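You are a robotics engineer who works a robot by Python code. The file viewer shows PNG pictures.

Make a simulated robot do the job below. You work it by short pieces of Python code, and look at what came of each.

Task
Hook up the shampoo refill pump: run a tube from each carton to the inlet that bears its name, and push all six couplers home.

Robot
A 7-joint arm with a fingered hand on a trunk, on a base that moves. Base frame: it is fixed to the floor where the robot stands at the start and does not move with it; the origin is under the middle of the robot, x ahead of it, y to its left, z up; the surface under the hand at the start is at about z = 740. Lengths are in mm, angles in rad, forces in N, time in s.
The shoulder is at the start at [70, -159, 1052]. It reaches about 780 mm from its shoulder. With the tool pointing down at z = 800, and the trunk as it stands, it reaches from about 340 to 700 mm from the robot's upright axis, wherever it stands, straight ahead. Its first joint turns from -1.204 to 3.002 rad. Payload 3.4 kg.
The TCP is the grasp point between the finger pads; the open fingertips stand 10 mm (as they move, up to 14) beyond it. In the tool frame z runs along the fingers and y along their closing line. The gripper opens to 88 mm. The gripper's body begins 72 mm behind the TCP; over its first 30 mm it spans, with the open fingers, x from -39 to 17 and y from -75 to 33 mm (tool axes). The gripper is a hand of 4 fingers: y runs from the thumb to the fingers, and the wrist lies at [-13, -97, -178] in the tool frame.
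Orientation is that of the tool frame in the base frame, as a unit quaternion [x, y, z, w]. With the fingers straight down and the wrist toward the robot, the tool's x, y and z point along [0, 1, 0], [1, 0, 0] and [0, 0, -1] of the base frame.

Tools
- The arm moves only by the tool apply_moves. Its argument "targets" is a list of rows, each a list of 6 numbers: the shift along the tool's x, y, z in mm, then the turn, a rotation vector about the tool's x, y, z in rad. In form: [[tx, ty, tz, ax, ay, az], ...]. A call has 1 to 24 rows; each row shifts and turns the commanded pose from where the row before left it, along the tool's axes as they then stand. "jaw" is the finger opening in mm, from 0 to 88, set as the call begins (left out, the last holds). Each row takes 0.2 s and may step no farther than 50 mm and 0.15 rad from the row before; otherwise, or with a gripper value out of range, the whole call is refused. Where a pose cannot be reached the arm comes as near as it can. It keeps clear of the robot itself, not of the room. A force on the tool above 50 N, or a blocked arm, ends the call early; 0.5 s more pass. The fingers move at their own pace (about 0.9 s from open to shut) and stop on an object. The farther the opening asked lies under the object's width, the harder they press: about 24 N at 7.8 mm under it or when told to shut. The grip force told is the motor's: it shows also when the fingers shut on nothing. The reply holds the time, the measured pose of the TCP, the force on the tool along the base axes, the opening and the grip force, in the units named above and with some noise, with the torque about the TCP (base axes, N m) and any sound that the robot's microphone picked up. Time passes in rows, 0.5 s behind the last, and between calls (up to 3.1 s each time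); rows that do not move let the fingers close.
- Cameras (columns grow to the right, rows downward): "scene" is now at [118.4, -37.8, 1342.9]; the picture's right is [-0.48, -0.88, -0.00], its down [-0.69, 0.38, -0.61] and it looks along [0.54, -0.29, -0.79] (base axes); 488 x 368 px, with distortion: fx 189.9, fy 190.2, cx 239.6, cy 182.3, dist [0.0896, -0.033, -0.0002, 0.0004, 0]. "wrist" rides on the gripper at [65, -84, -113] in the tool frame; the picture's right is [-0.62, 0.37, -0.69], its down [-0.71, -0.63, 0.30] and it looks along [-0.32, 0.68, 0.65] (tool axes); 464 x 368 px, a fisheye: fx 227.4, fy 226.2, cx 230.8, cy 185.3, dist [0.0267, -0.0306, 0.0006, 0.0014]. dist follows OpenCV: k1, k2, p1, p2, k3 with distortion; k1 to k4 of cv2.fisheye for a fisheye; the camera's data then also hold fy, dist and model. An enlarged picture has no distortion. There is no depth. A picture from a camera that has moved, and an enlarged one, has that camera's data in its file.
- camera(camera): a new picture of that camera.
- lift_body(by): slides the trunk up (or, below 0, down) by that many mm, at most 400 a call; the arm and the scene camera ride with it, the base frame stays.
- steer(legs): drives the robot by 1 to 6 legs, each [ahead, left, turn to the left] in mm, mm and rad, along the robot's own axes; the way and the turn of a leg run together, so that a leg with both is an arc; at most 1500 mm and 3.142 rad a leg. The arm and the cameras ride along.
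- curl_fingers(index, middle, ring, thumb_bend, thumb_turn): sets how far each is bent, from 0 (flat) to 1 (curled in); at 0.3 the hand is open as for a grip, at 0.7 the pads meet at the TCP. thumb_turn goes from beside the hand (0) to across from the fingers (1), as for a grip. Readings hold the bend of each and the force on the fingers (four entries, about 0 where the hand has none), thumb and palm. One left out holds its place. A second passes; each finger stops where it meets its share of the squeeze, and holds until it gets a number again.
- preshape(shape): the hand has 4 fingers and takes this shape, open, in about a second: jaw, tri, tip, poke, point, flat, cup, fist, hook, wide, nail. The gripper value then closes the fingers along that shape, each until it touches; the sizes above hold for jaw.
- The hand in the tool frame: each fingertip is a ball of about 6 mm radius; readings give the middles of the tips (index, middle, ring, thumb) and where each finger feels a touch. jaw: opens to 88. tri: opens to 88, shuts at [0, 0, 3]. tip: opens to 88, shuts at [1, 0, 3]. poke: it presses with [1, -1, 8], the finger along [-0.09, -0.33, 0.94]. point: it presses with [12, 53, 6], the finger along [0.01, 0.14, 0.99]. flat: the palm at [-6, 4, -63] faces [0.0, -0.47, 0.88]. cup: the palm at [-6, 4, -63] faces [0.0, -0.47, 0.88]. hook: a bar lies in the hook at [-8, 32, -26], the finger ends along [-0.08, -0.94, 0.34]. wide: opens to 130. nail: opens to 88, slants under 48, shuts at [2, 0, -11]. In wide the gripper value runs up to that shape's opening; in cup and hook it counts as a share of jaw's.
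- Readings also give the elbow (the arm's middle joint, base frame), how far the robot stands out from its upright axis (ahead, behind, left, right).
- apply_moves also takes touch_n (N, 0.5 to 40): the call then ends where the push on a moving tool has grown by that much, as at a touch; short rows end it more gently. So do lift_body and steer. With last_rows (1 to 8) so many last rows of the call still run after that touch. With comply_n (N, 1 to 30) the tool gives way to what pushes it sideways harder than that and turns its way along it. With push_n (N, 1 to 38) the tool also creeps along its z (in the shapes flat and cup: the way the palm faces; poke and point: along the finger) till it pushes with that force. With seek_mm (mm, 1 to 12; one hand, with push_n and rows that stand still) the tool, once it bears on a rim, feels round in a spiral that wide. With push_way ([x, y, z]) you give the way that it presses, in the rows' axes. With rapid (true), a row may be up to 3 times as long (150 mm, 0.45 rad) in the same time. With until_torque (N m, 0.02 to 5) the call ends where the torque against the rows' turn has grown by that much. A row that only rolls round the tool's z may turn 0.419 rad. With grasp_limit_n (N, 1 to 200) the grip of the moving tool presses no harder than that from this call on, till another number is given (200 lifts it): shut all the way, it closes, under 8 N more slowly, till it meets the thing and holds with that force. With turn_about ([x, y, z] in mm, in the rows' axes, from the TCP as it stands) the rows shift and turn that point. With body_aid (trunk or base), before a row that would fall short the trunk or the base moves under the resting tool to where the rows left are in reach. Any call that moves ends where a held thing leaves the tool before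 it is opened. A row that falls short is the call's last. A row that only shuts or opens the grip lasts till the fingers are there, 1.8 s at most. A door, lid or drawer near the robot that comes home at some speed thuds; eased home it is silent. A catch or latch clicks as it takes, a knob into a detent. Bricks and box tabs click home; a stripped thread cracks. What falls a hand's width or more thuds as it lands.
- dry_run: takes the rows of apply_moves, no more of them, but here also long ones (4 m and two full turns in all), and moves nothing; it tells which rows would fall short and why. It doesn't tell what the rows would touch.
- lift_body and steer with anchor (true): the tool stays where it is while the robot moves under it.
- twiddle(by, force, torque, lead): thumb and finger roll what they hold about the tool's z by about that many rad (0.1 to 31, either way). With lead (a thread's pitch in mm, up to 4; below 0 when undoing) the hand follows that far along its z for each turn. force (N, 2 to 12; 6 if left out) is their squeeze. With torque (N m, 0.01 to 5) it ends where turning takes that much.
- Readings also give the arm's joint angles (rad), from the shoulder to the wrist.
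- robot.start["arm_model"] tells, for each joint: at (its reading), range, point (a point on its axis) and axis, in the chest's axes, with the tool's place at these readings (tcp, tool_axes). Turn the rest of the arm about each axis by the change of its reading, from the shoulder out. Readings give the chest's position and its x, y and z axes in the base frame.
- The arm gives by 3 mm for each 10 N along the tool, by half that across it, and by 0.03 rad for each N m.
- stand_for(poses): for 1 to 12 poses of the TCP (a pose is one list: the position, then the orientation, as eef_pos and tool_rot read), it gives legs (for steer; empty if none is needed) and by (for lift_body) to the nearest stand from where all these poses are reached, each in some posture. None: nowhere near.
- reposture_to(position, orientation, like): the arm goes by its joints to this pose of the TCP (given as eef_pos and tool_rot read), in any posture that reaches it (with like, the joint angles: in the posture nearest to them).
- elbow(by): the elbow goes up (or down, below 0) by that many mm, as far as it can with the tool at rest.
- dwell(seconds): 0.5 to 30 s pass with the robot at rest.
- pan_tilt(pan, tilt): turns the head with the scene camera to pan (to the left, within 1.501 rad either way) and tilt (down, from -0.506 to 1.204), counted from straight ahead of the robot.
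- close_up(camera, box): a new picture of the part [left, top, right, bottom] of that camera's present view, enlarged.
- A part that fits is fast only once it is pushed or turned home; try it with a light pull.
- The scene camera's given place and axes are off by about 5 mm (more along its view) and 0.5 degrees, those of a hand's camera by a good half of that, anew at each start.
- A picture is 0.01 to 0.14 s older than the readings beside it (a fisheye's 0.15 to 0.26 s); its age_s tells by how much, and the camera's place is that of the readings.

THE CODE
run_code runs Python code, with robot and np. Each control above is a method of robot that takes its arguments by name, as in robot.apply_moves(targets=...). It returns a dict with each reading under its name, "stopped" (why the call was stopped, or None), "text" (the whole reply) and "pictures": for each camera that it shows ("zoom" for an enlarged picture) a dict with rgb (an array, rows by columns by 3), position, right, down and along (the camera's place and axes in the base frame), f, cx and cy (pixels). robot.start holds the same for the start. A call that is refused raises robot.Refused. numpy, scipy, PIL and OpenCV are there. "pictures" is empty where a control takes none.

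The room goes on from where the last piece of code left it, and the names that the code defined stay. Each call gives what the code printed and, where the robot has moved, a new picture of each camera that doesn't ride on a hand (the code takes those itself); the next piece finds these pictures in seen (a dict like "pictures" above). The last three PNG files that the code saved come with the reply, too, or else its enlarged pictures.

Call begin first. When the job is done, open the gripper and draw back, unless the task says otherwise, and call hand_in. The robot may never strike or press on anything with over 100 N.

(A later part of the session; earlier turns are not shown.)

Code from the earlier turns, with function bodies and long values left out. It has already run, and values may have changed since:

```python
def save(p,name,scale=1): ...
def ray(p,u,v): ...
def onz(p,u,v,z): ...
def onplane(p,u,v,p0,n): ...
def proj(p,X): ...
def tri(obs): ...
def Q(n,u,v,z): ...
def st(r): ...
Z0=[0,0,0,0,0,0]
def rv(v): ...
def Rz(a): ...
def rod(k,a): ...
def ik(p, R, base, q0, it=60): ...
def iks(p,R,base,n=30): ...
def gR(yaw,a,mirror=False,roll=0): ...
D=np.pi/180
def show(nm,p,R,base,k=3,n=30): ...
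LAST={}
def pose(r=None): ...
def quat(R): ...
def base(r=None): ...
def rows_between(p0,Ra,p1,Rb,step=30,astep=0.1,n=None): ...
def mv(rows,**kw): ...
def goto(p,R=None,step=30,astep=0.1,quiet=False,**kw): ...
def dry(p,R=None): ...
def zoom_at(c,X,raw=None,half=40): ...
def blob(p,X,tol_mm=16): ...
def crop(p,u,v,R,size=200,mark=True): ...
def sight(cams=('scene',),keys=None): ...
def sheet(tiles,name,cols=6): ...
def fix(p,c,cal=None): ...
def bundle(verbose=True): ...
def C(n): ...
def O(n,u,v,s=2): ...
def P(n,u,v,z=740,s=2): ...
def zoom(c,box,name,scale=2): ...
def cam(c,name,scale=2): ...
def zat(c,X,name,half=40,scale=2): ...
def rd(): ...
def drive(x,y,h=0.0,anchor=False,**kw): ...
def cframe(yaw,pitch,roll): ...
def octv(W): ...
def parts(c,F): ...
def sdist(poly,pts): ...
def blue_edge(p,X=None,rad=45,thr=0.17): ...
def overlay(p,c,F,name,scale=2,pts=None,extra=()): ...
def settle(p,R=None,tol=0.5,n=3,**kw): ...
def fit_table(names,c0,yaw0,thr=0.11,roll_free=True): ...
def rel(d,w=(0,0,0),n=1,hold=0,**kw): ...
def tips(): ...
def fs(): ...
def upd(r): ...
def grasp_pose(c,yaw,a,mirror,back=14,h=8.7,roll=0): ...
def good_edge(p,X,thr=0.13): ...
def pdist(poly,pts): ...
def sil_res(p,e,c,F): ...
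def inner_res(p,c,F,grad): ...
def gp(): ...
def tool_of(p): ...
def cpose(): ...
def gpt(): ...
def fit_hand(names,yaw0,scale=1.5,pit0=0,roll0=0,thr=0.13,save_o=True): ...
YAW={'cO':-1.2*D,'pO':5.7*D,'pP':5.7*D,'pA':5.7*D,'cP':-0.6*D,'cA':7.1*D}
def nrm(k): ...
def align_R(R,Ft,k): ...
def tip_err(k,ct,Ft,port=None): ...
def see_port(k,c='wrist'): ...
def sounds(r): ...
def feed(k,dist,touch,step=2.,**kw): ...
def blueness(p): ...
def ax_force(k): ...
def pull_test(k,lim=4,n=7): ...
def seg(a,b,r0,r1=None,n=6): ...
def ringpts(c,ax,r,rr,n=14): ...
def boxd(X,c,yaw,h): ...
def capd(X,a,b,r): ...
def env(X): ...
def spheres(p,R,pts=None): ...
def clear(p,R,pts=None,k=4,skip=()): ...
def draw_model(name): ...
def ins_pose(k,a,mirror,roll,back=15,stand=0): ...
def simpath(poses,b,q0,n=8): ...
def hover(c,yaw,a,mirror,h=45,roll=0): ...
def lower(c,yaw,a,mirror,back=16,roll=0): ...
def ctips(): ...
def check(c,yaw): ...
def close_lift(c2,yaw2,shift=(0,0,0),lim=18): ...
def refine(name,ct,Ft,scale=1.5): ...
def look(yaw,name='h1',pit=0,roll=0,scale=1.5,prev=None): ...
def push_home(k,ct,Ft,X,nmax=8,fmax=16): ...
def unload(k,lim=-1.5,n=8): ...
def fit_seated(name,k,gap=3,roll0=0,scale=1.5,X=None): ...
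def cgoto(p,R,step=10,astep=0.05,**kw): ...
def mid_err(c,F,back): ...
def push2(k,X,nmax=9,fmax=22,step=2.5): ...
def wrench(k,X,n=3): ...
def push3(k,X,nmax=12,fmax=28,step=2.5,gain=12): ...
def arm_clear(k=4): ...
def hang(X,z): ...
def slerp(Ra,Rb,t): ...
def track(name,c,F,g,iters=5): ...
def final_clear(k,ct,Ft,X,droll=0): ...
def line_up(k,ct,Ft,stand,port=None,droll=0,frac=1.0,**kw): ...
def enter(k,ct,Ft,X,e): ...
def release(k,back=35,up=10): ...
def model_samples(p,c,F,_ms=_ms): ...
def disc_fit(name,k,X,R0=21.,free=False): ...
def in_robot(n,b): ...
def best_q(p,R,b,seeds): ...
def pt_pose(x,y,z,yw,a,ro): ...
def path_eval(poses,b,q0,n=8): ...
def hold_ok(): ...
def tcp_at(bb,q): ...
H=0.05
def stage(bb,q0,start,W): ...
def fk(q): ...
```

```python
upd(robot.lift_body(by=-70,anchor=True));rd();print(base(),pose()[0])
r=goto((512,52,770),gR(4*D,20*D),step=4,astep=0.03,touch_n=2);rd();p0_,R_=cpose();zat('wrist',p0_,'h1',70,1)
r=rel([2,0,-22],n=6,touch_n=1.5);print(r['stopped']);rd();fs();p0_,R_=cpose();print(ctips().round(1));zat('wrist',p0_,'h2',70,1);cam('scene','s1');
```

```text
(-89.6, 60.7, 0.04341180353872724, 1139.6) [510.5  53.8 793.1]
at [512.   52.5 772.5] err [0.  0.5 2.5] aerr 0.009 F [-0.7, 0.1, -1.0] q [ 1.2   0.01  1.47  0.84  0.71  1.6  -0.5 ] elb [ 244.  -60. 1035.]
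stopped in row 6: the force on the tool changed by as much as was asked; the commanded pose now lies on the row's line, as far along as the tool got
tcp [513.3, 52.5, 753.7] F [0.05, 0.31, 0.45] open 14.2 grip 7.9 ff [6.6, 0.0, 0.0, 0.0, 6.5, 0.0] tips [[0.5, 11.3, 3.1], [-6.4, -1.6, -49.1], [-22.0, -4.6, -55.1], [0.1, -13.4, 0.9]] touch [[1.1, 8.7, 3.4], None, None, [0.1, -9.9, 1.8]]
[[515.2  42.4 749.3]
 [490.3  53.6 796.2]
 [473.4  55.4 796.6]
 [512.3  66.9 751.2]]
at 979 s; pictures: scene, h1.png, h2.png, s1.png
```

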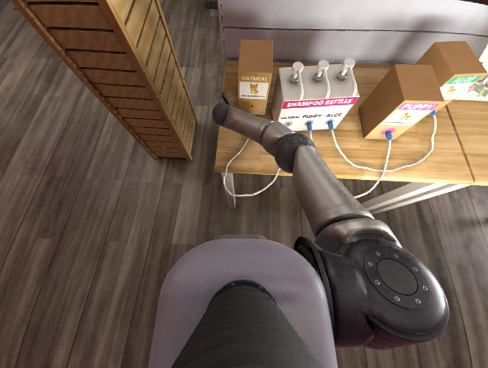

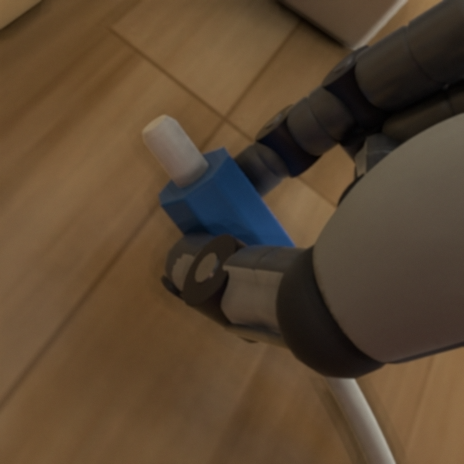

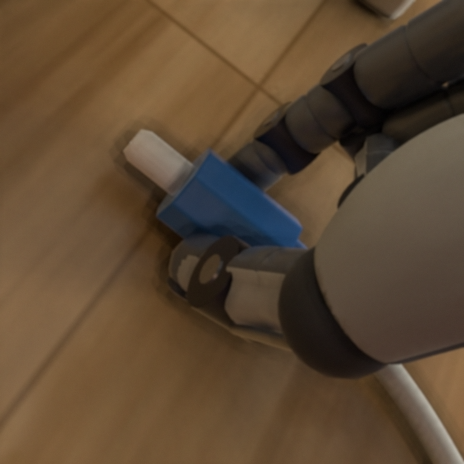

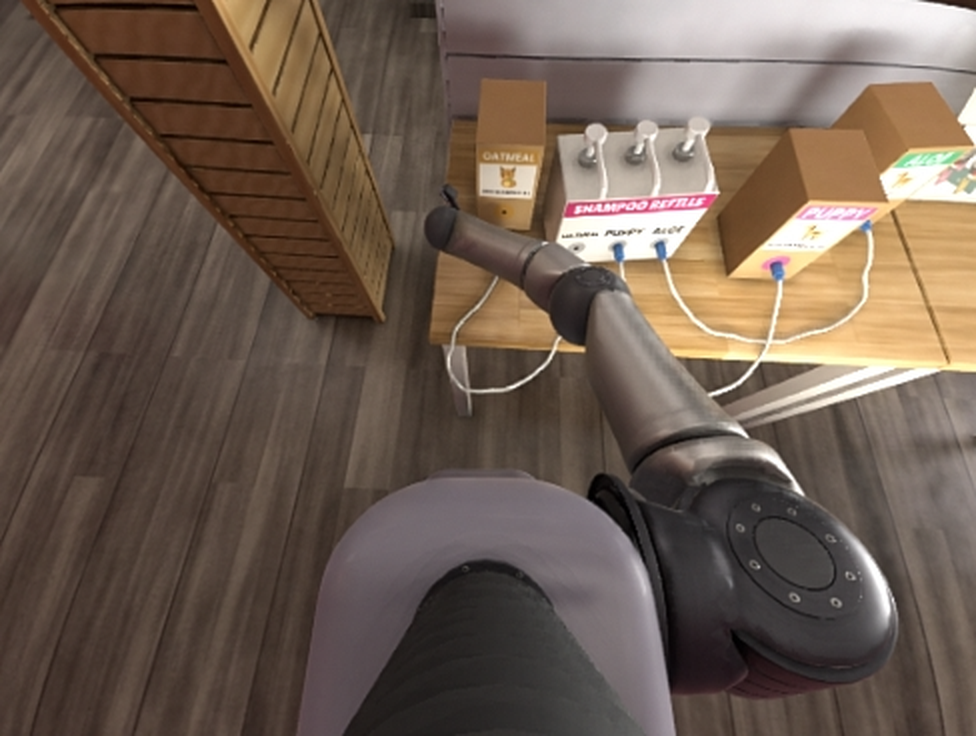

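```python
mv([Z0]*5,jaw=30);upd(robot.dwell(seconds=1));p0_,R_=cpose();zat('wrist',p0_,'h1',70,1)
rel([-15,0,50],n=6);rd();upd(robot.preshape(shape='tri'));mv([Z0]*5,jaw=36);rd();cam('wrist','w1')
zat('wrist',(527,53,748.7),'g1',60,1);c,yaw=fit_table(['g1'],np.array([527,53,748.7]),0.0)
```

```text
fit c [525.9  46.8 748.7] yaw/roll deg [-30.4 -64. ] median|r| 0.20
at 987 s; pictures: scene, w1.png, g1.png, g1_o.png
```

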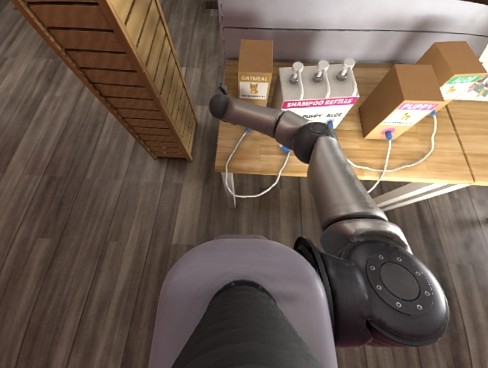

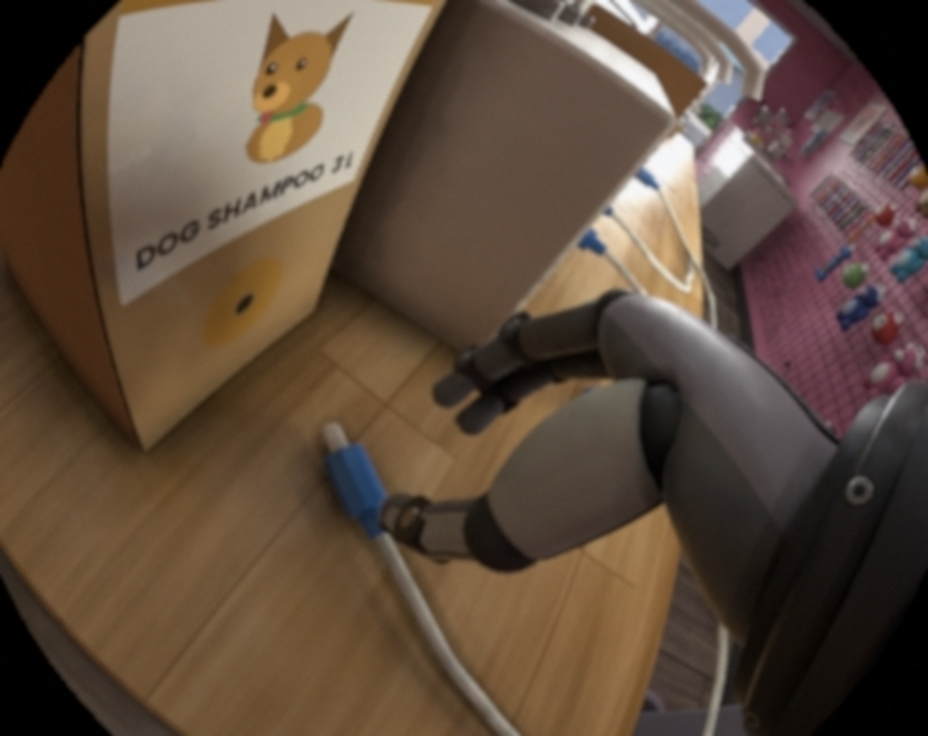

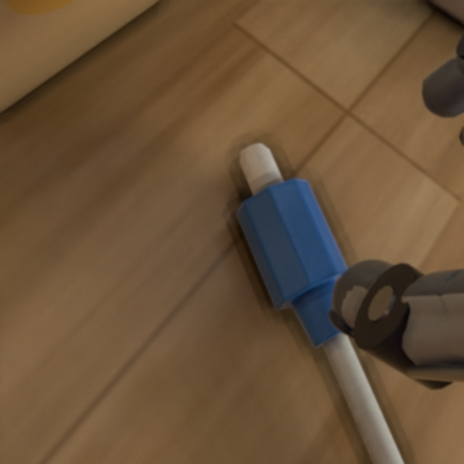

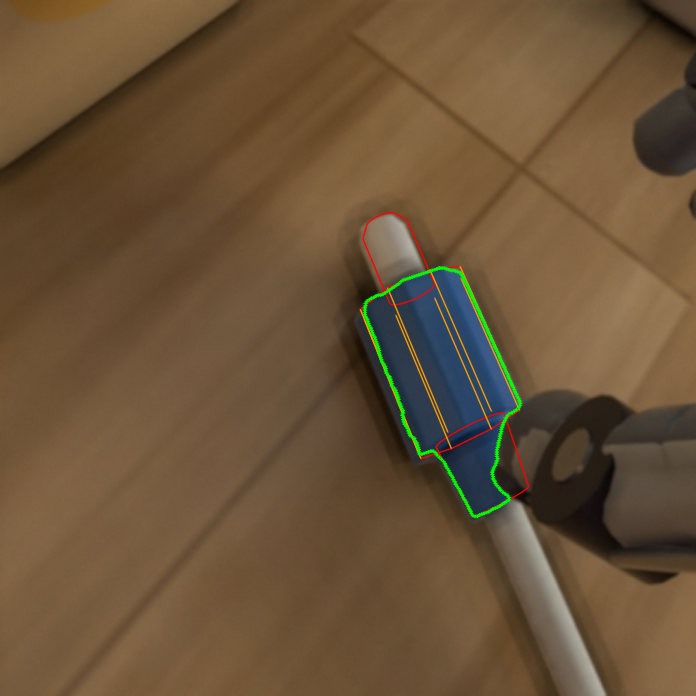

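```python
b=base();q=LAST['joint angles']
for dy in (0,10,15):
  for roll in (0,-8,-12):
    pg,Rg=grasp_pose(c,yaw+dy*D,20*D,False,15,roll=roll*D)
    q1,e,pts=ik(pg,Rg,b,np.array(q));print(dy,roll,'e%.3f'%e,q1.round(2),clear(pg,Rg,pts,3,skip=[(a_,'table') for a_ in('fing','thumb','ring')]))
print(hang((430,-40,749),749));zat('scene',(400,30,750),'z1',70,2);
```

```text
0 0 e0.139 [ 1.17 -0.18  1.55  0.45  0.84  1.75 -0.18] [(1, 'cam', 'cO'), (12, 'strut', 'cO'), (55, 'palm', 'table')]
0 -8 e0.217 [ 1.18 -0.18  1.49  0.45  0.84  1.85 -0.21] [(14, 'cam', 'cO'), (27, 'strut', 'cO'), (57, 'flange', 'cO')]
0 -12 e0.257 [ 1.19 -0.19  1.45  0.45  0.84  1.9  -0.23] [(21, 'cam', 'cO'), (35, 'strut', 'cO'), (55, 'thumb', 'cO')]
10 0 e0.079 [ 1.16 -0.18  1.51  0.45  0.8   1.67 -0.31] [(15, 'cam', 'cO'), (27, 'strut', 'cO'), (55, 'palm', 'table')]
10 -8 e0.160 [ 1.17 -0.19  1.45  0.45  0.79  1.77 -0.32] [(27, 'cam', 'cO'), (39, 'strut', 'cO'), (57, 'palm', 'table')]
10 -12 e0.201 [ 1.17 -0.19  1.42  0.45  0.78  1.82 -0.33] [(33, 'cam', 'cO'), (46, 'strut', 'cO'), (57, 'palm', 'table')]
15 0 e0.044 [ 1.15 -0.23  1.5   0.36  0.77  1.6  -0.4 ] [(23, 'cam', 'cO'), (34, 'strut', 'cO'), (55, 'palm', 'table')]
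15 -8 e0.132 [ 1.16 -0.19  1.43  0.45  0.76  1.72 -0.38] [(34, 'cam', 'cO'), (46, 'strut', 'cO'), (57, 'palm', 'table')]
15 -12 e0.173 [ 1.16 -0.2   1.4   0.45  0.76  1.77 -0.39] [(40, 'cam', 'cO'), (53, 'strut', 'cO'), (57, 'palm', 'table')]
[([551.0, -274.0, 749.0], 65), ([503.0, 60.0, 749.0], 153), ([417.0, -92.0, 749.0], 496)]
at 987 s; pictures: z1.png
```

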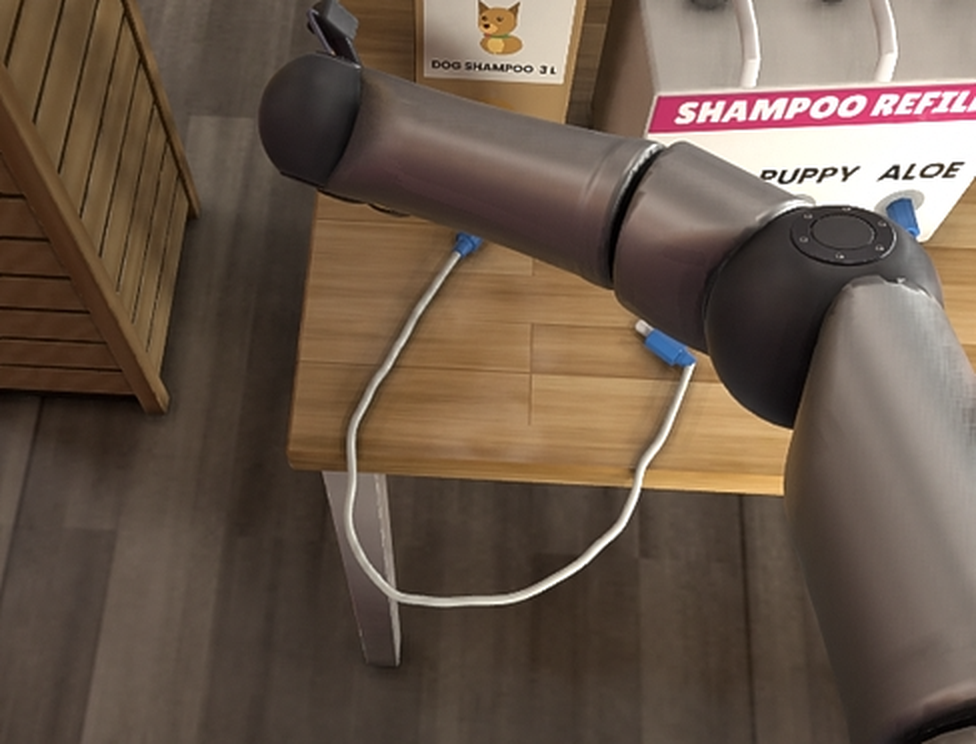

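```python
cL,yawL=c.copy(),yaw
c=np.array([427,-80,748.7]);yaw=50*D
pg,Rg=grasp_pose(c,yaw,20*D,False,15);pi_,Ri_=ins_pose('pO',22*D,False,-5*D,stand=62);pf_,Rf_=ins_pose('pO',22*D,False,-5*D,stand=0)
for bb in ((-90,60,H,1140),(-120,0,H,1140),(-110,-60,H,1140),(-100,-30,H,1180)):
    print(bb);q1=ik(pg+[-15,-15,70],Rg,bb,np.array(q))[0]
    simpath([(pg,Rg),(pi_,Ri_),(pf_,Rf_)],bb,q1,4)
```

```text
(-90, 60, 0.05, 1140)
  e0.000 m0.46 q6min1.08 [ 1.24  0.95  1.2   1.88  0.31  1.08 -0.77] elb [ 168. -298. 1072.] wr [297. -86. 914.] (55, 'palm', 'table')
  e0.000 m0.26 q6min1.27 [ 1.21  0.7   1.39  1.73  0.58  1.75 -0.32] elb [ 210. -242. 1054.] wr [339.  -2. 944.] (65, 'fing', 'pump')
  e0.000 m0.28 q6min1.64 [ 1.24  0.56  1.42  1.43  0.61  1.64 -0.45] elb [ 230. -207. 1054.] wr [401.   4. 944.] (13, 'fing', 'pump')
(-120, 0, 0.05, 1140)
  e0.000 m0.59 q6min1.14 [ 1.24  0.74  1.24  1.74  0.4   1.14 -0.77] elb [ 176. -311. 1060.] wr [297. -86. 914.] (55, 'palm', 'table')
  e0.000 m0.24 q6min1.33 [ 1.21  0.47  1.43  1.51  0.61  1.77 -0.35] elb [ 206. -244. 1044.] wr [339.  -2. 944.] (65, 'fing', 'pump')
  e0.000 m0.27 q6min1.63 [ 1.23  0.32  1.45  1.15  0.63  1.63 -0.5 ] elb [ 218. -201. 1046.] wr [401.   4. 944.] (13, 'fing', 'pump')
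(-110, -60, 0.05, 1140)
  e0.000 m0.62 q6min1.25 [ 1.24  0.57  1.24  1.71  0.42  1.25 -0.71] elb [ 207. -331. 1050.] wr [296. -86. 914.] (55, 'palm', 'table')
  e0.000 m0.16 q6min1.43 [ 1.19  0.3   1.44  1.42  0.63  1.84 -0.31] elb [ 224. -256. 1034.] wr [339.  -2. 944.] (65, 'fing', 'pump')
  e0.000 m0.20 q6min1.68 [ 1.22  0.15  1.46  1.05  0.63  1.68 -0.47] elb [ 230. -214. 1040.] wr [401.   4. 944.] (13, 'fing', 'pump')
(-100, -30, 0.05, 1180)
  e0.000 m0.64 q6min1.17 [ 1.17  0.62  1.19  1.67  0.32  1.17 -0.65] elb [ 204. -313. 1076.] wr [296. -86. 914.] (55, 'palm', 'table')
  e0.000 m0.24 q6min1.34 [ 1.12  0.37  1.41  1.43  0.57  1.77 -0.28] elb [ 223. -246. 1058.] wr [339.  -2. 944.] (65, 'fing', 'pump')
  e0.000 m0.27 q6min1.61 [ 1.15  0.22  1.43  1.07  0.59  1.61 -0.43] elb [ 232. -204. 1062.] wr [401.   4. 944.] (13, 'fing', 'pump')
at 987 s; pictures: none, as the robot has not moved
```

```python
goto((450,30,850),gR(20*D,20*D),step=12)
drive(-110,0,base()[2],touch_n=8)
d_=cframe(yaw,0,0)[:,0]
goto(pg-22*d_+[0,0,45],Rg,step=12,astep=0.06);rd();print(arm_clear())
zat('wrist',c,'g1',70,1);c,yaw=fit_table(['g1'],c,yaw)
```

```text
at [446.   27.9 850.6] err [-4.  -2.1  0.6] aerr 0.005 F [0.8, -0.5, 0.9] q [ 1.34  0.44  1.46  1.68  0.72  1.78 -0.48] elb [ 247. -178. 1072.]
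base [-108.7      0.4      0.045 1136.9  ] tcp [427.0, -30.1, 851.4]
at [ 403.6 -109.5  795.7] err [ 0.3  0.3 -0.8] aerr 0.004 F [-0.4, 0.4, 0.7] q [ 1.35  0.87  1.23  1.96  0.45  1.23 -0.8 ] elb [ 169. -341. 1084.]
[(58, 'fing', 'table'), (62, 'thumb', 'table'), (63, 'ring', 'table'), (77, 'fing', 'pump')]
fit c [429.  -79.8 748.7] yaw/roll deg [50.2 -0.3] median|r| 0.09
at 995 s; pictures: scene, g1.png, g1_o.png
```

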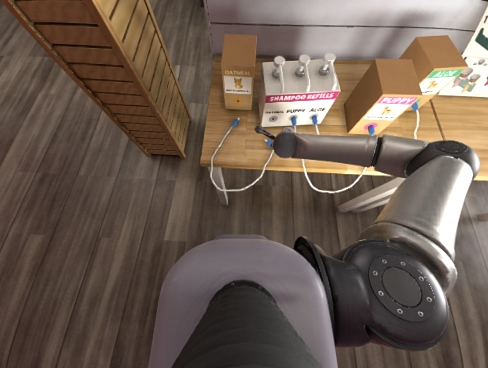

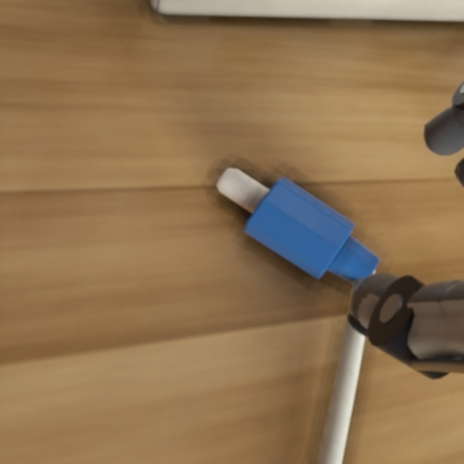

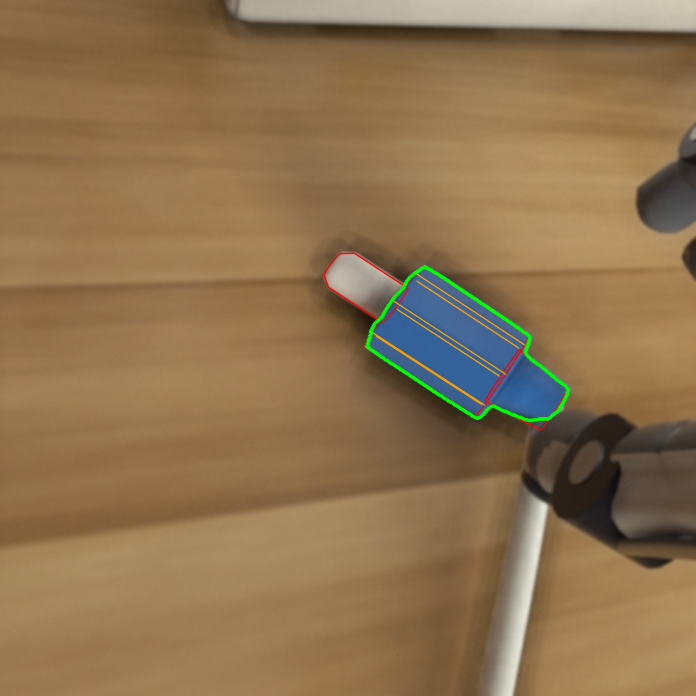

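```python
c2,yaw2=lower(c,yaw,20*D,False,back=15)
print(((ctips()-c)@cframe(yaw,0,0))[[0,1,3]].round(1))
```

```text
stopped in row 5: the force on the tool changed by as much as was asked; the commanded pose now lies on the row's line, as far along as the tool got
tcp [419.3, -92.7, 752.5] F [-0.27, 0.2, 0.66] open 36.0 grip 0.0 ff [0.0, 0.7, 0.0, 0.0, 0.1, 0.0] tips [[7.9, 23.9, 3.9], [-6.9, 23.5, 2.8], [-20.8, -5.8, -45.8], [0.1, -24.0, 1.6]] touch [None, [-10.5, 23.0, 10.2], None, None]
fit c [430.6 -80.  748.7] yaw/roll deg [50.5 -0.8] median|r| 0.12
[[ -7.6 -22.8   3.6]
 [-21.9 -22.3  -0.5]
 [-15.5  25.2   3. ]]
[[ -6.6 -24.1   3.6]
 [-20.9 -23.8  -0.5]
 [-14.7  23.8   3. ]]
at 999 s; pictures: scene, g2.png, g2_o.png
```

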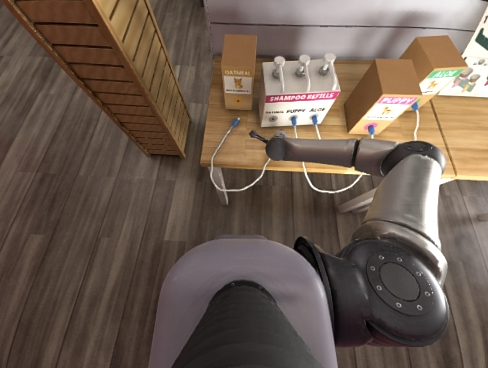

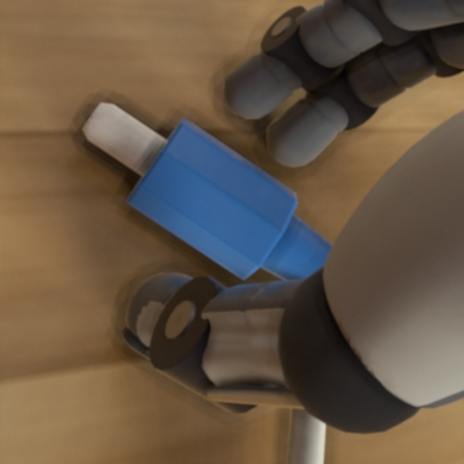

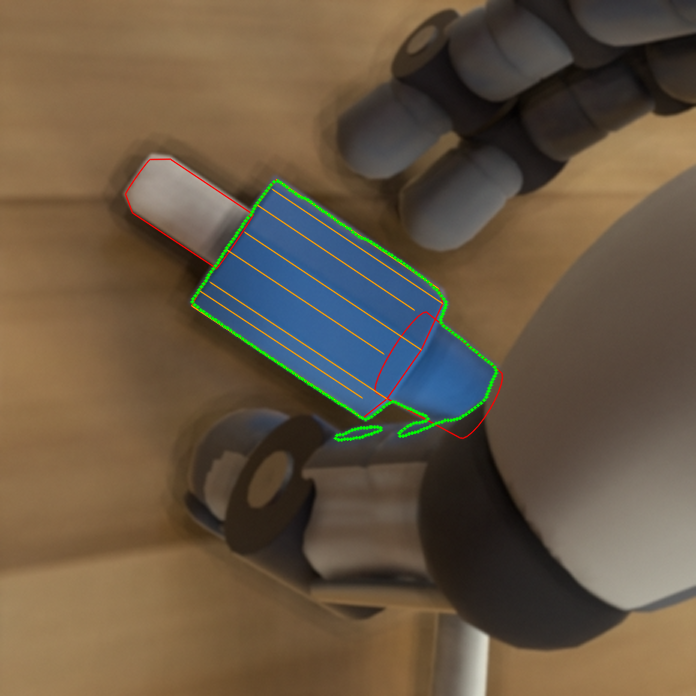

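```python
ct,Ft=close_lift(c2,yaw2,(-0.7,-0.5,-1.6),lim=14)
```

```text
[[-10.8 -24.2   4.7]
 [-24.4 -24.4  -0.9]
 [-18.8  24.9   3.8]] [0.0, 2.1, 0.0, 0.0, 0.0, 0.0]
tcp [418.6, -95.0, 752.3] F [0.27, 0.19, 1.71] open 14.3 grip 11.8 ff [5.1, 7.3, 0.1, 0.1, 10.5, 0.0] tips [[7.2, 11.2, 2.7], [-6.7, 10.7, 3.2], [-21.0, -4.3, -55.0], [-0.4, -13.9, 2.0]] touch [[6.9, 7.1, 2.7], [-8.1, 8.3, 5.0], None, [0.1, -9.5, 2.2]]
[[-10.8 -11.3   3.8]
 [-23.7 -10.7  -1.5]
 [-18.1  13.9   1.7]]
None
tcp [419.9, -95.3, 764.4] F [-0.29, 0.12, -0.07] open 13.3 grip 10.0 ff [4.5, 4.5, 0.0, 0.0, 9.1, 0.0] tips [[7.2, 11.2, 2.7], [-6.7, 10.7, 3.8], [-21.0, -4.3, -55.0], [-0.4, -13.9, 2.0]] touch [[7.3, 7.4, 3.1], [-7.4, 7.0, 3.0], None, [-0.7, -10.1, 2.3]]
face [429.5 -80.3 762.5] tip [438.7 -69.3 762.7] yaw/pitch/roll [50.3  0.8 16.3] grip in coupler [-16.  -0.  -0.] med 0.10 n 110
refined tip [439.2 -69.3 762.4] yaw/pitch/roll [49.7 -0.1  1.5] grip [-16.3   0.1  -0.3] score 56 of 88
in tool [15.3 -1.2  8. ] [0.938 0.011 0.347] a_eff 20.3
at 1007 s; pictures: scene, h1_o.png
```

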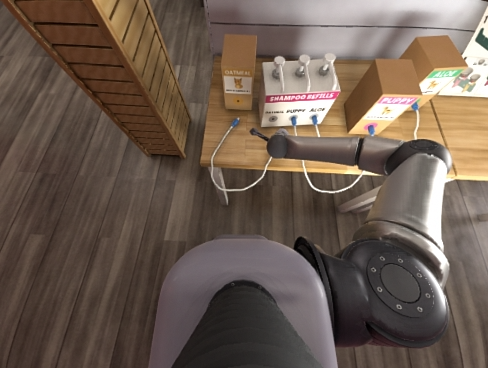

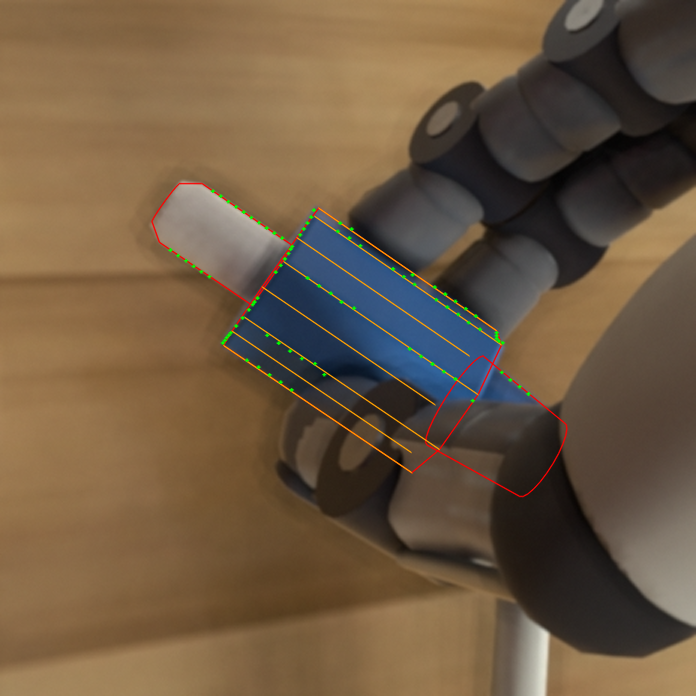

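```python
k='pO';ROLL=-5*D
pi_,Ri_=ins_pose(k,21*D,False,ROLL,stand=64)
goto(pose()[0]+[0,0,25],None,step=6);goto(pi_,Ri_,step=6,astep=0.04)
mv([Z0]*5,jaw=0,grasp_limit_n=19);ct,Ft=look(YAW[k],roll=ROLL);X=see_port(k);print(final_clear(k,ct,Ft,X));cam('scene','s1');
```

```text
at [418.3 -95.4 789. ] err [-1.6 -0.1 -0.4] aerr 0.000 F [-0.3, -0.2, -1.2] q [ 1.34  0.8   1.23  1.88  0.45  1.21 -0.79] elb [ 180. -326. 1079.]
at [ 427.7 -104.5  791.8] err [ 1.2 -0.4 -1. ] aerr 0.002 F [0.4, 0.5, 0.4] q [ 1.24  0.47  1.39  1.55  0.66  1.79 -0.32] elb [ 216. -245. 1047.]
tcp [427.5, -104.2, 791.8] F [0.31, 0.02, 0.21] open 13.4 grip 13.2 ff [5.9, 5.7, 0.0, 0.0, 11.7, 0.1] tips [[7.9, 10.9, 3.1], [-7.7, 10.8, 3.1], [-21.0, -4.3, -55.0], [-0.4, -13.9, 2.0]] touch [[7.6, 7.6, 3.1], [-8.0, 6.8, 2.2], None, [-0.2, -9.4, 1.9]]
face [444.6 -97.8 789.6] tip [458.9 -96.2 789.8] yaw/pitch/roll [ 6.5  0.8 -2.5] grip in coupler [-16.1  -0.   -0.2] med 0.04 n 83
refined tip [459.3 -96.8 789.8] yaw/pitch/roll [ 5.1 -0.3 -3.9] grip [-16.4  -0.1  -0.9] score 59 of 88
in tool [15.5 -1.5  7.7] [0.932 0.007 0.363] a_eff 21.3
port seen [505.9 -94.  791.2] vs [506.1 -95.4 789.9] area 29
[(25, 'palm', 'pump'), (38, 'ring', 'pump'), (39, 'flange', 'pump')]
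at 1015 s; pictures: scene, h1_o.png, t.png, s1.png
```

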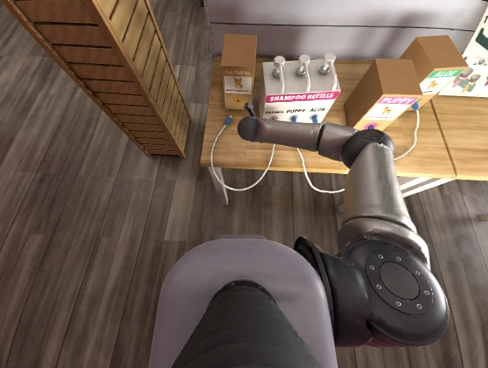

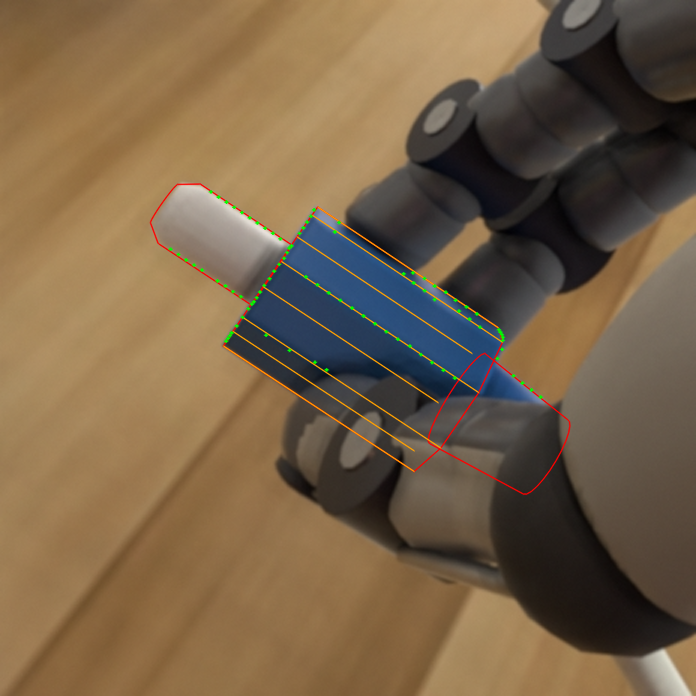

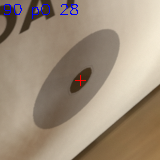

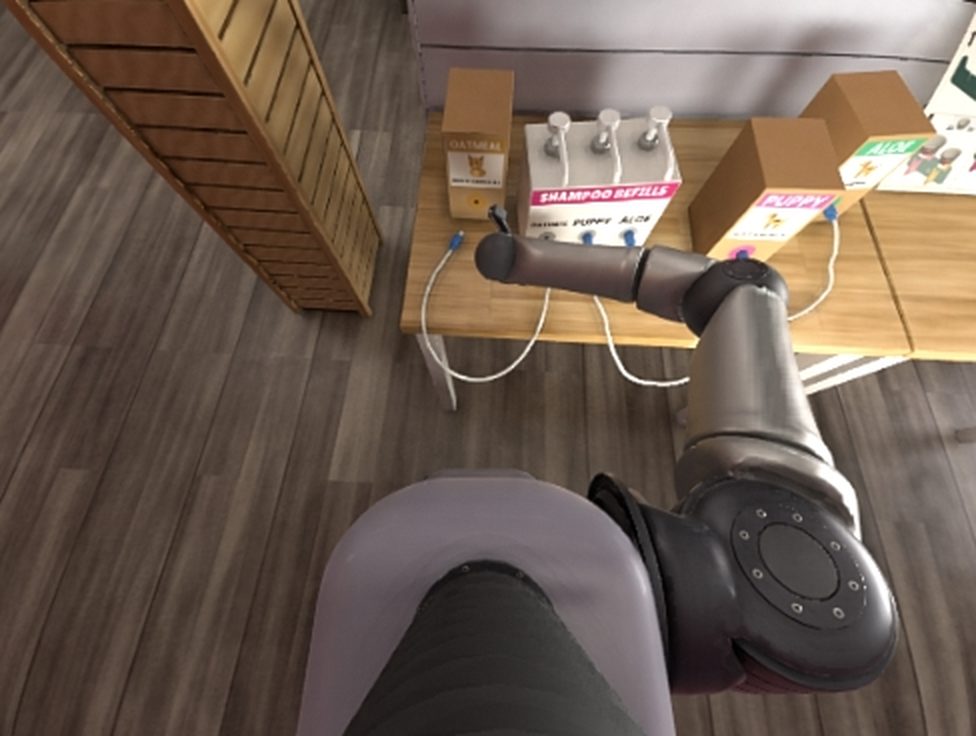

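```python
X=np.array([505.95,-94.3,790.8])
line_up(k,ct,Ft,32,X,touch_n=3);ct,Ft=look(YAW[k],roll=ROLL)
e=line_up(k,ct,Ft,6,X,frac=.5,touch_n=3);zat('wrist',X-10*nrm(k),'g1',60,1.5);
```

```text
tip - port (along,left,up) [-30.9  -0.8   0.4] axis yaw 0.4 pitch 0.1
tcp [442.2, -104.2, 793.0] F [-0.43, -0.38, 0.36] open 13.4 grip 13.6 ff [6.0, 5.7, 0.1, 0.0, 11.7, 0.0] tips [[7.9, 10.9, 3.1], [-7.7, 10.8, 3.1], [-21.0, -4.3, -55.0], [-0.4, -13.9, 2.0]] touch [[7.6, 7.0, 3.1], [-8.2, 7.4, 3.3], None, [0.1, -10.3, 2.0]]
face [460.4 -99.4 790.7] tip [474.7 -97.5 791. ] yaw/pitch/roll [ 7.5  1.2 -3.1] grip in coupler [-16.1   0.   -0.1] med 0.06 n 86
refined tip [475.1 -98.1 791.2] yaw/pitch/roll [ 6.   0.1 -3.8] grip [-16.4  -0.2  -0.9] score 62 of 84
in tool [15.5 -1.5  7.7] [0.932 0.008 0.363] a_eff 21.3
tip - port (along,left,up) [-7.4 -0.6  0. ] axis yaw -0.1 pitch -0.1
at 1020 s; pictures: scene, h1_o.png, g1.png
```

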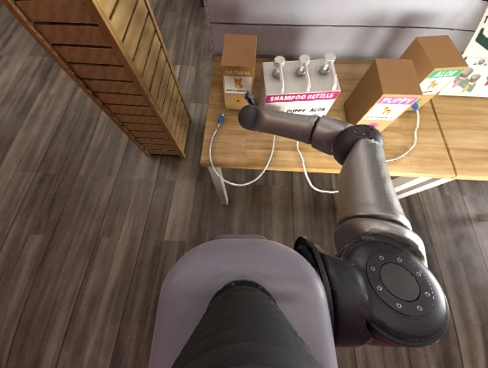

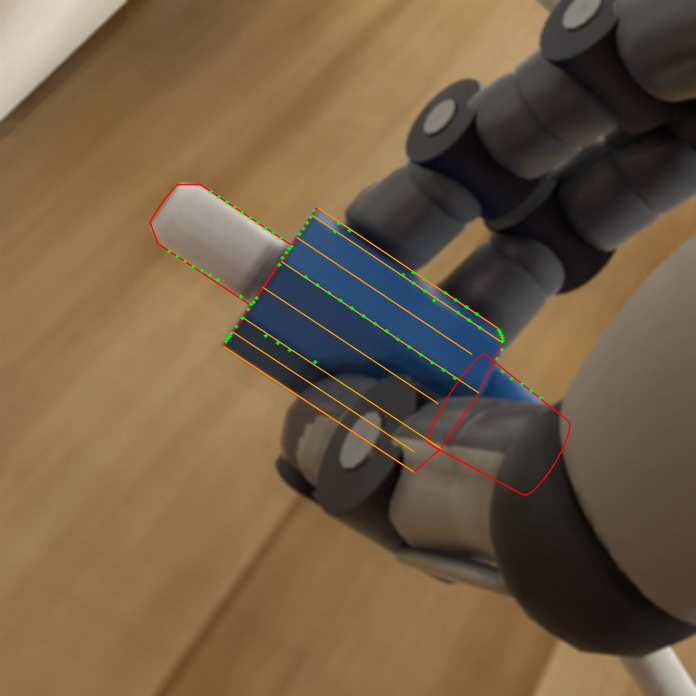

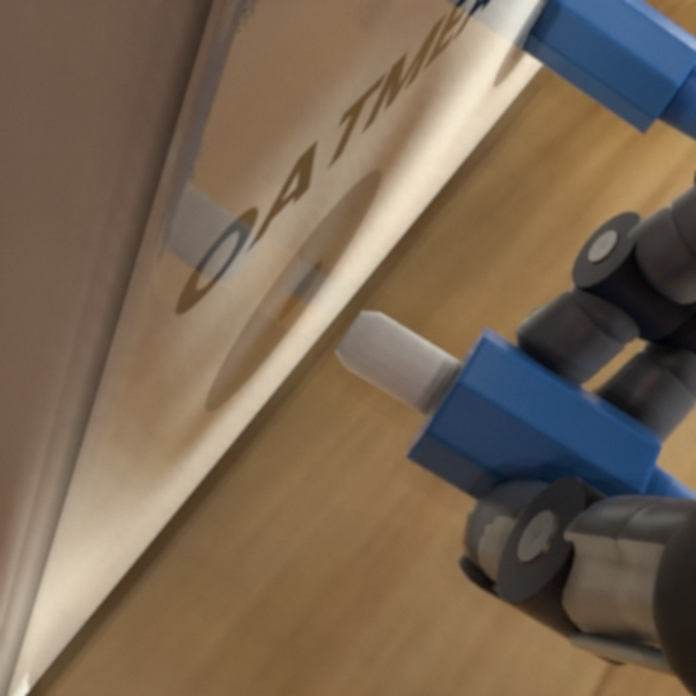

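```python
print(hang((500,120,749),749));zat('scene',(420,80,750),'z1',55,2);
```

```text
[([526.0, 117.0, 749.0], 442)]
at 1020 s; pictures: z1.png
```

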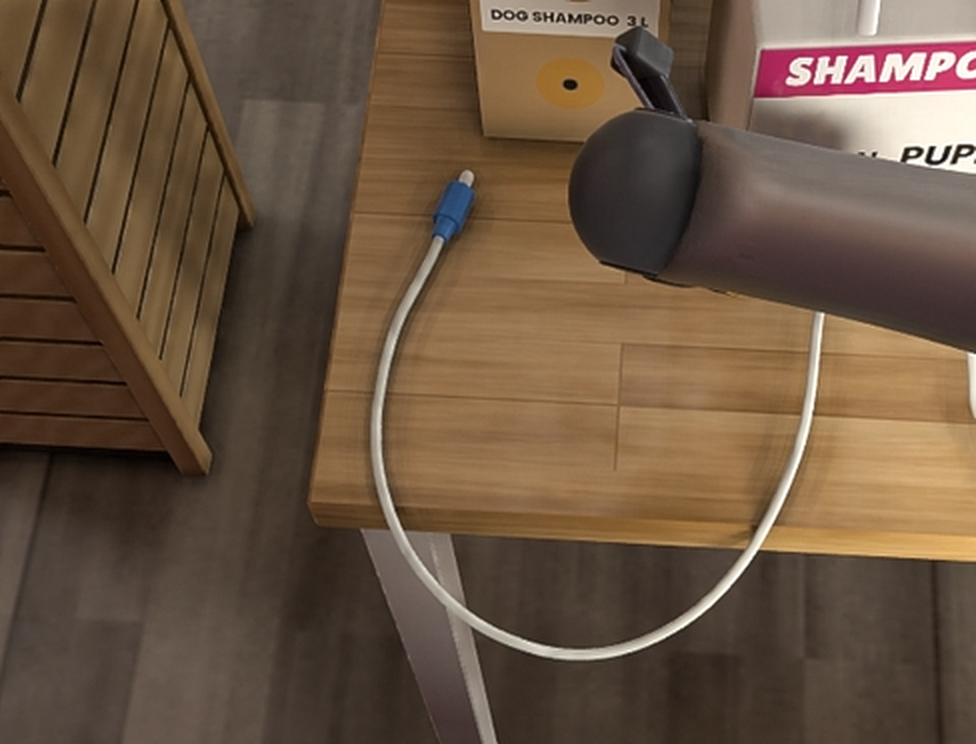

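```python
print(P('z1',340,240),P('z1',310,500),P('z1',375,440))
for i in range(3):
    upd(robot.dwell(seconds=1));print(LAST['time_s'],hang((500,120,749),749))
```

```text
[505.778 186.43  740.   ] [325.959 182.299 740.   ] [366.653 149.388 740.   ]
1021.0 [([526.0, 117.0, 749.0], 438)]
1022.1 [([526.0, 120.0, 749.0], 431)]
1023.1 [([526.0, 120.0, 749.0], 428)]
at 1023 s; pictures: scene, 1570_zoom.png, 1573_zoom.png, 1576_zoom.png
```

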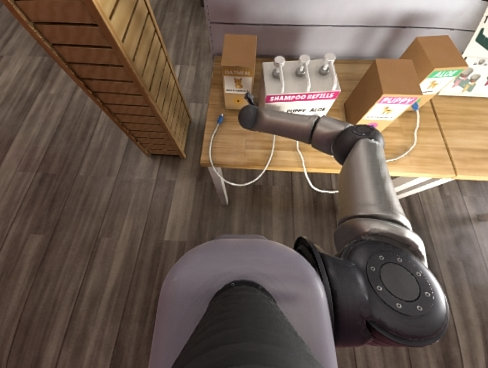

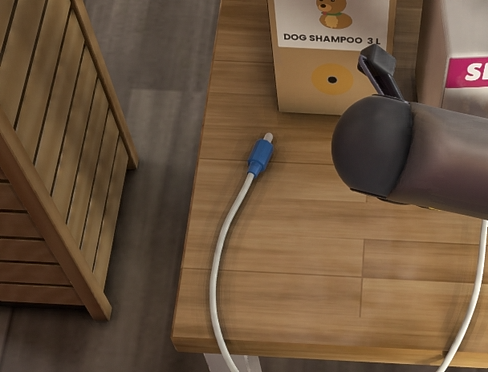

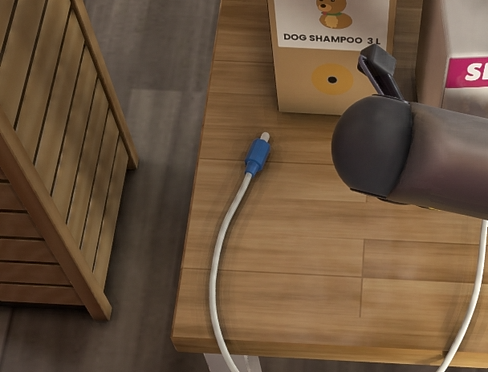

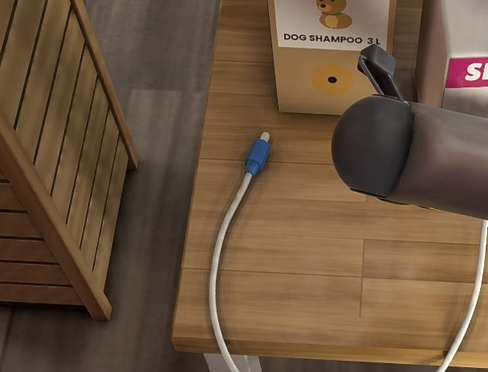

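```python
e=enter(k,ct,Ft,X,e);print(hang((500,120,749),749))
if e[0]>3:
    ok=push3(k,X,nmax=10,fmax=14.5);print('snap',ok);print(hang((500,120,749),749))
zat('wrist',X-10*nrm(k),'g1',60,1.5);zat('scene',(420,80,750),'z1',55,1);
```

```text
stopped in row 6: the force on the tool changed by as much as was asked; the commanded pose now lies on the row's line, as far along as the tool got [0.1, -1.0, -0.3]
[-1.088 -0.635  0.32 ]
tip - port (along,left,up) [ 5.2 -0.1  0.2] axis yaw -0.2 pitch -0.1
[([527.0, 138.0, 749.0], 430)]
f [-0.9 -0.7  0.1] M [0.01 0.   0.  ]
[ 2.5 -0.   0. ] f [-4.  -1.7 -0. ] M [-0.   -0.01 -0.01] ff 9.1 18.1 open 11.2 tips [[-19.0, -12.8, 1.5], [-26.3, 11.4, -1.4]]
[ 2.5  0.2 -0.2] f [-4.3 -1.4  0.5] M [ 0.01  0.   -0.01] ff 9.5 17.4 open 10.6 tips [[-16.9, -12.5, 1.1], [-22.6, 11.7, -1.0]]
[2.5 0.2 0. ] f [-7.2 -1.2  0.6] M [-0.    0.03 -0.03] ff 9.9 18.5 open 11.2 tips [[-15.4, -12.3, 1.2], [-21.1, 11.9, -0.8]]
[2.5 0.4 0.3] f [-9.8 -1.6  0.8] M [0.01 0.02 0.01] ff 10.1 18.5 open 11.2 tips [[-15.0, -11.1, 1.9], [-20.7, 13.1, -0.2]]
[ 2.5 -0.1  0.3] f [-10.7  -2.6   1.3] M [ 0.02 -0.   -0.01] ff 10.4 17.5 open 10.9 tips [[-8.7, -12.2, 4.4], [-15.7, 11.6, 0.8]]
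>> heard: snap
[ 2.5  0.2 -0. ] f [-11.1  -2.4   1.1] M [-0.02  0.04 -0.02] ff 9.8 17.9 open 10.9 tips [[-8.4, -12.8, 3.2], [-16.3, 11.9, -0.4]]
snap True
[([527.0, 141.0, 749.0], 430)]
at 1038 s; pictures: scene, g1.png, z1.png
```

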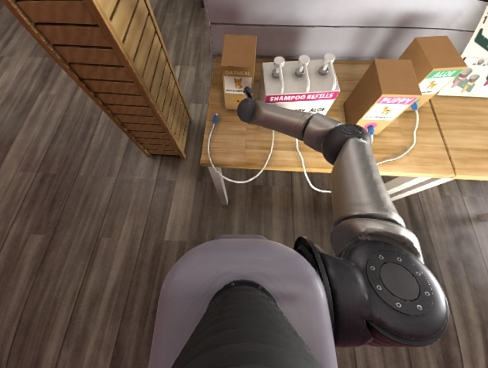

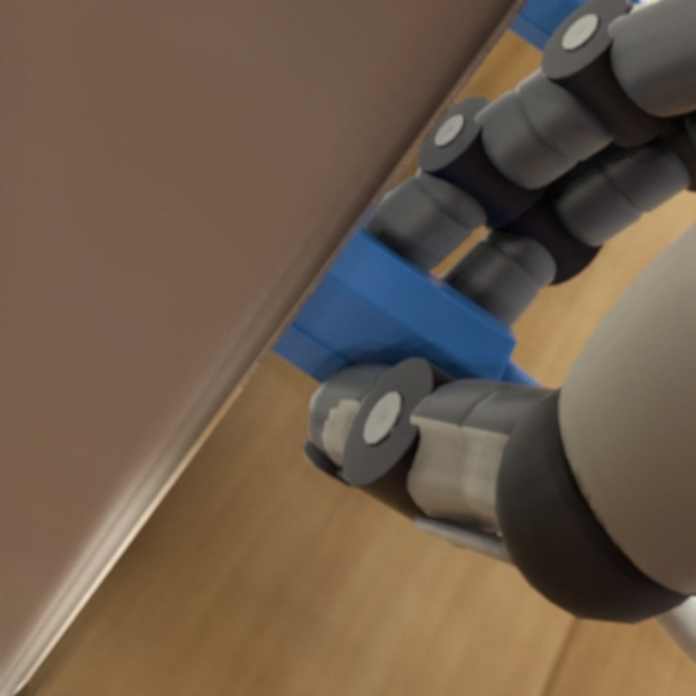

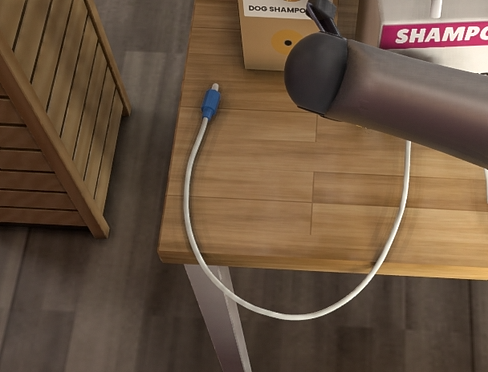

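```python
unload(k);pull_test(k,lim=3.5,n=4);release(k)
zat('wrist',X-15*nrm(k),'g1',60,1.5);fit_seated('g1',k,0.5)
print(hang((500,120,749),749));zat('scene',(420,80,750),'z1',55,1);
```

```text
[-6.8 -2.5  1. ] [-3.2 -2.2  0. ] [-2.1 -0.1  0.1] [-0.6 -0.5  0.2] moved [-0.7 -0.3  0.2] f [ 3.9 -0.9  0.9] grip 18.7
32.7 [-0.05, -0.04, -0.06]
None
pO gap -0.3 off (0.3,-0.3) yaw 3.2 pitch 6.9 roll 5.1
[([527.0, 141.0, 749.0], 417)]
at 1050 s; pictures: scene, g1.png, g1_o.png, z1.png
```

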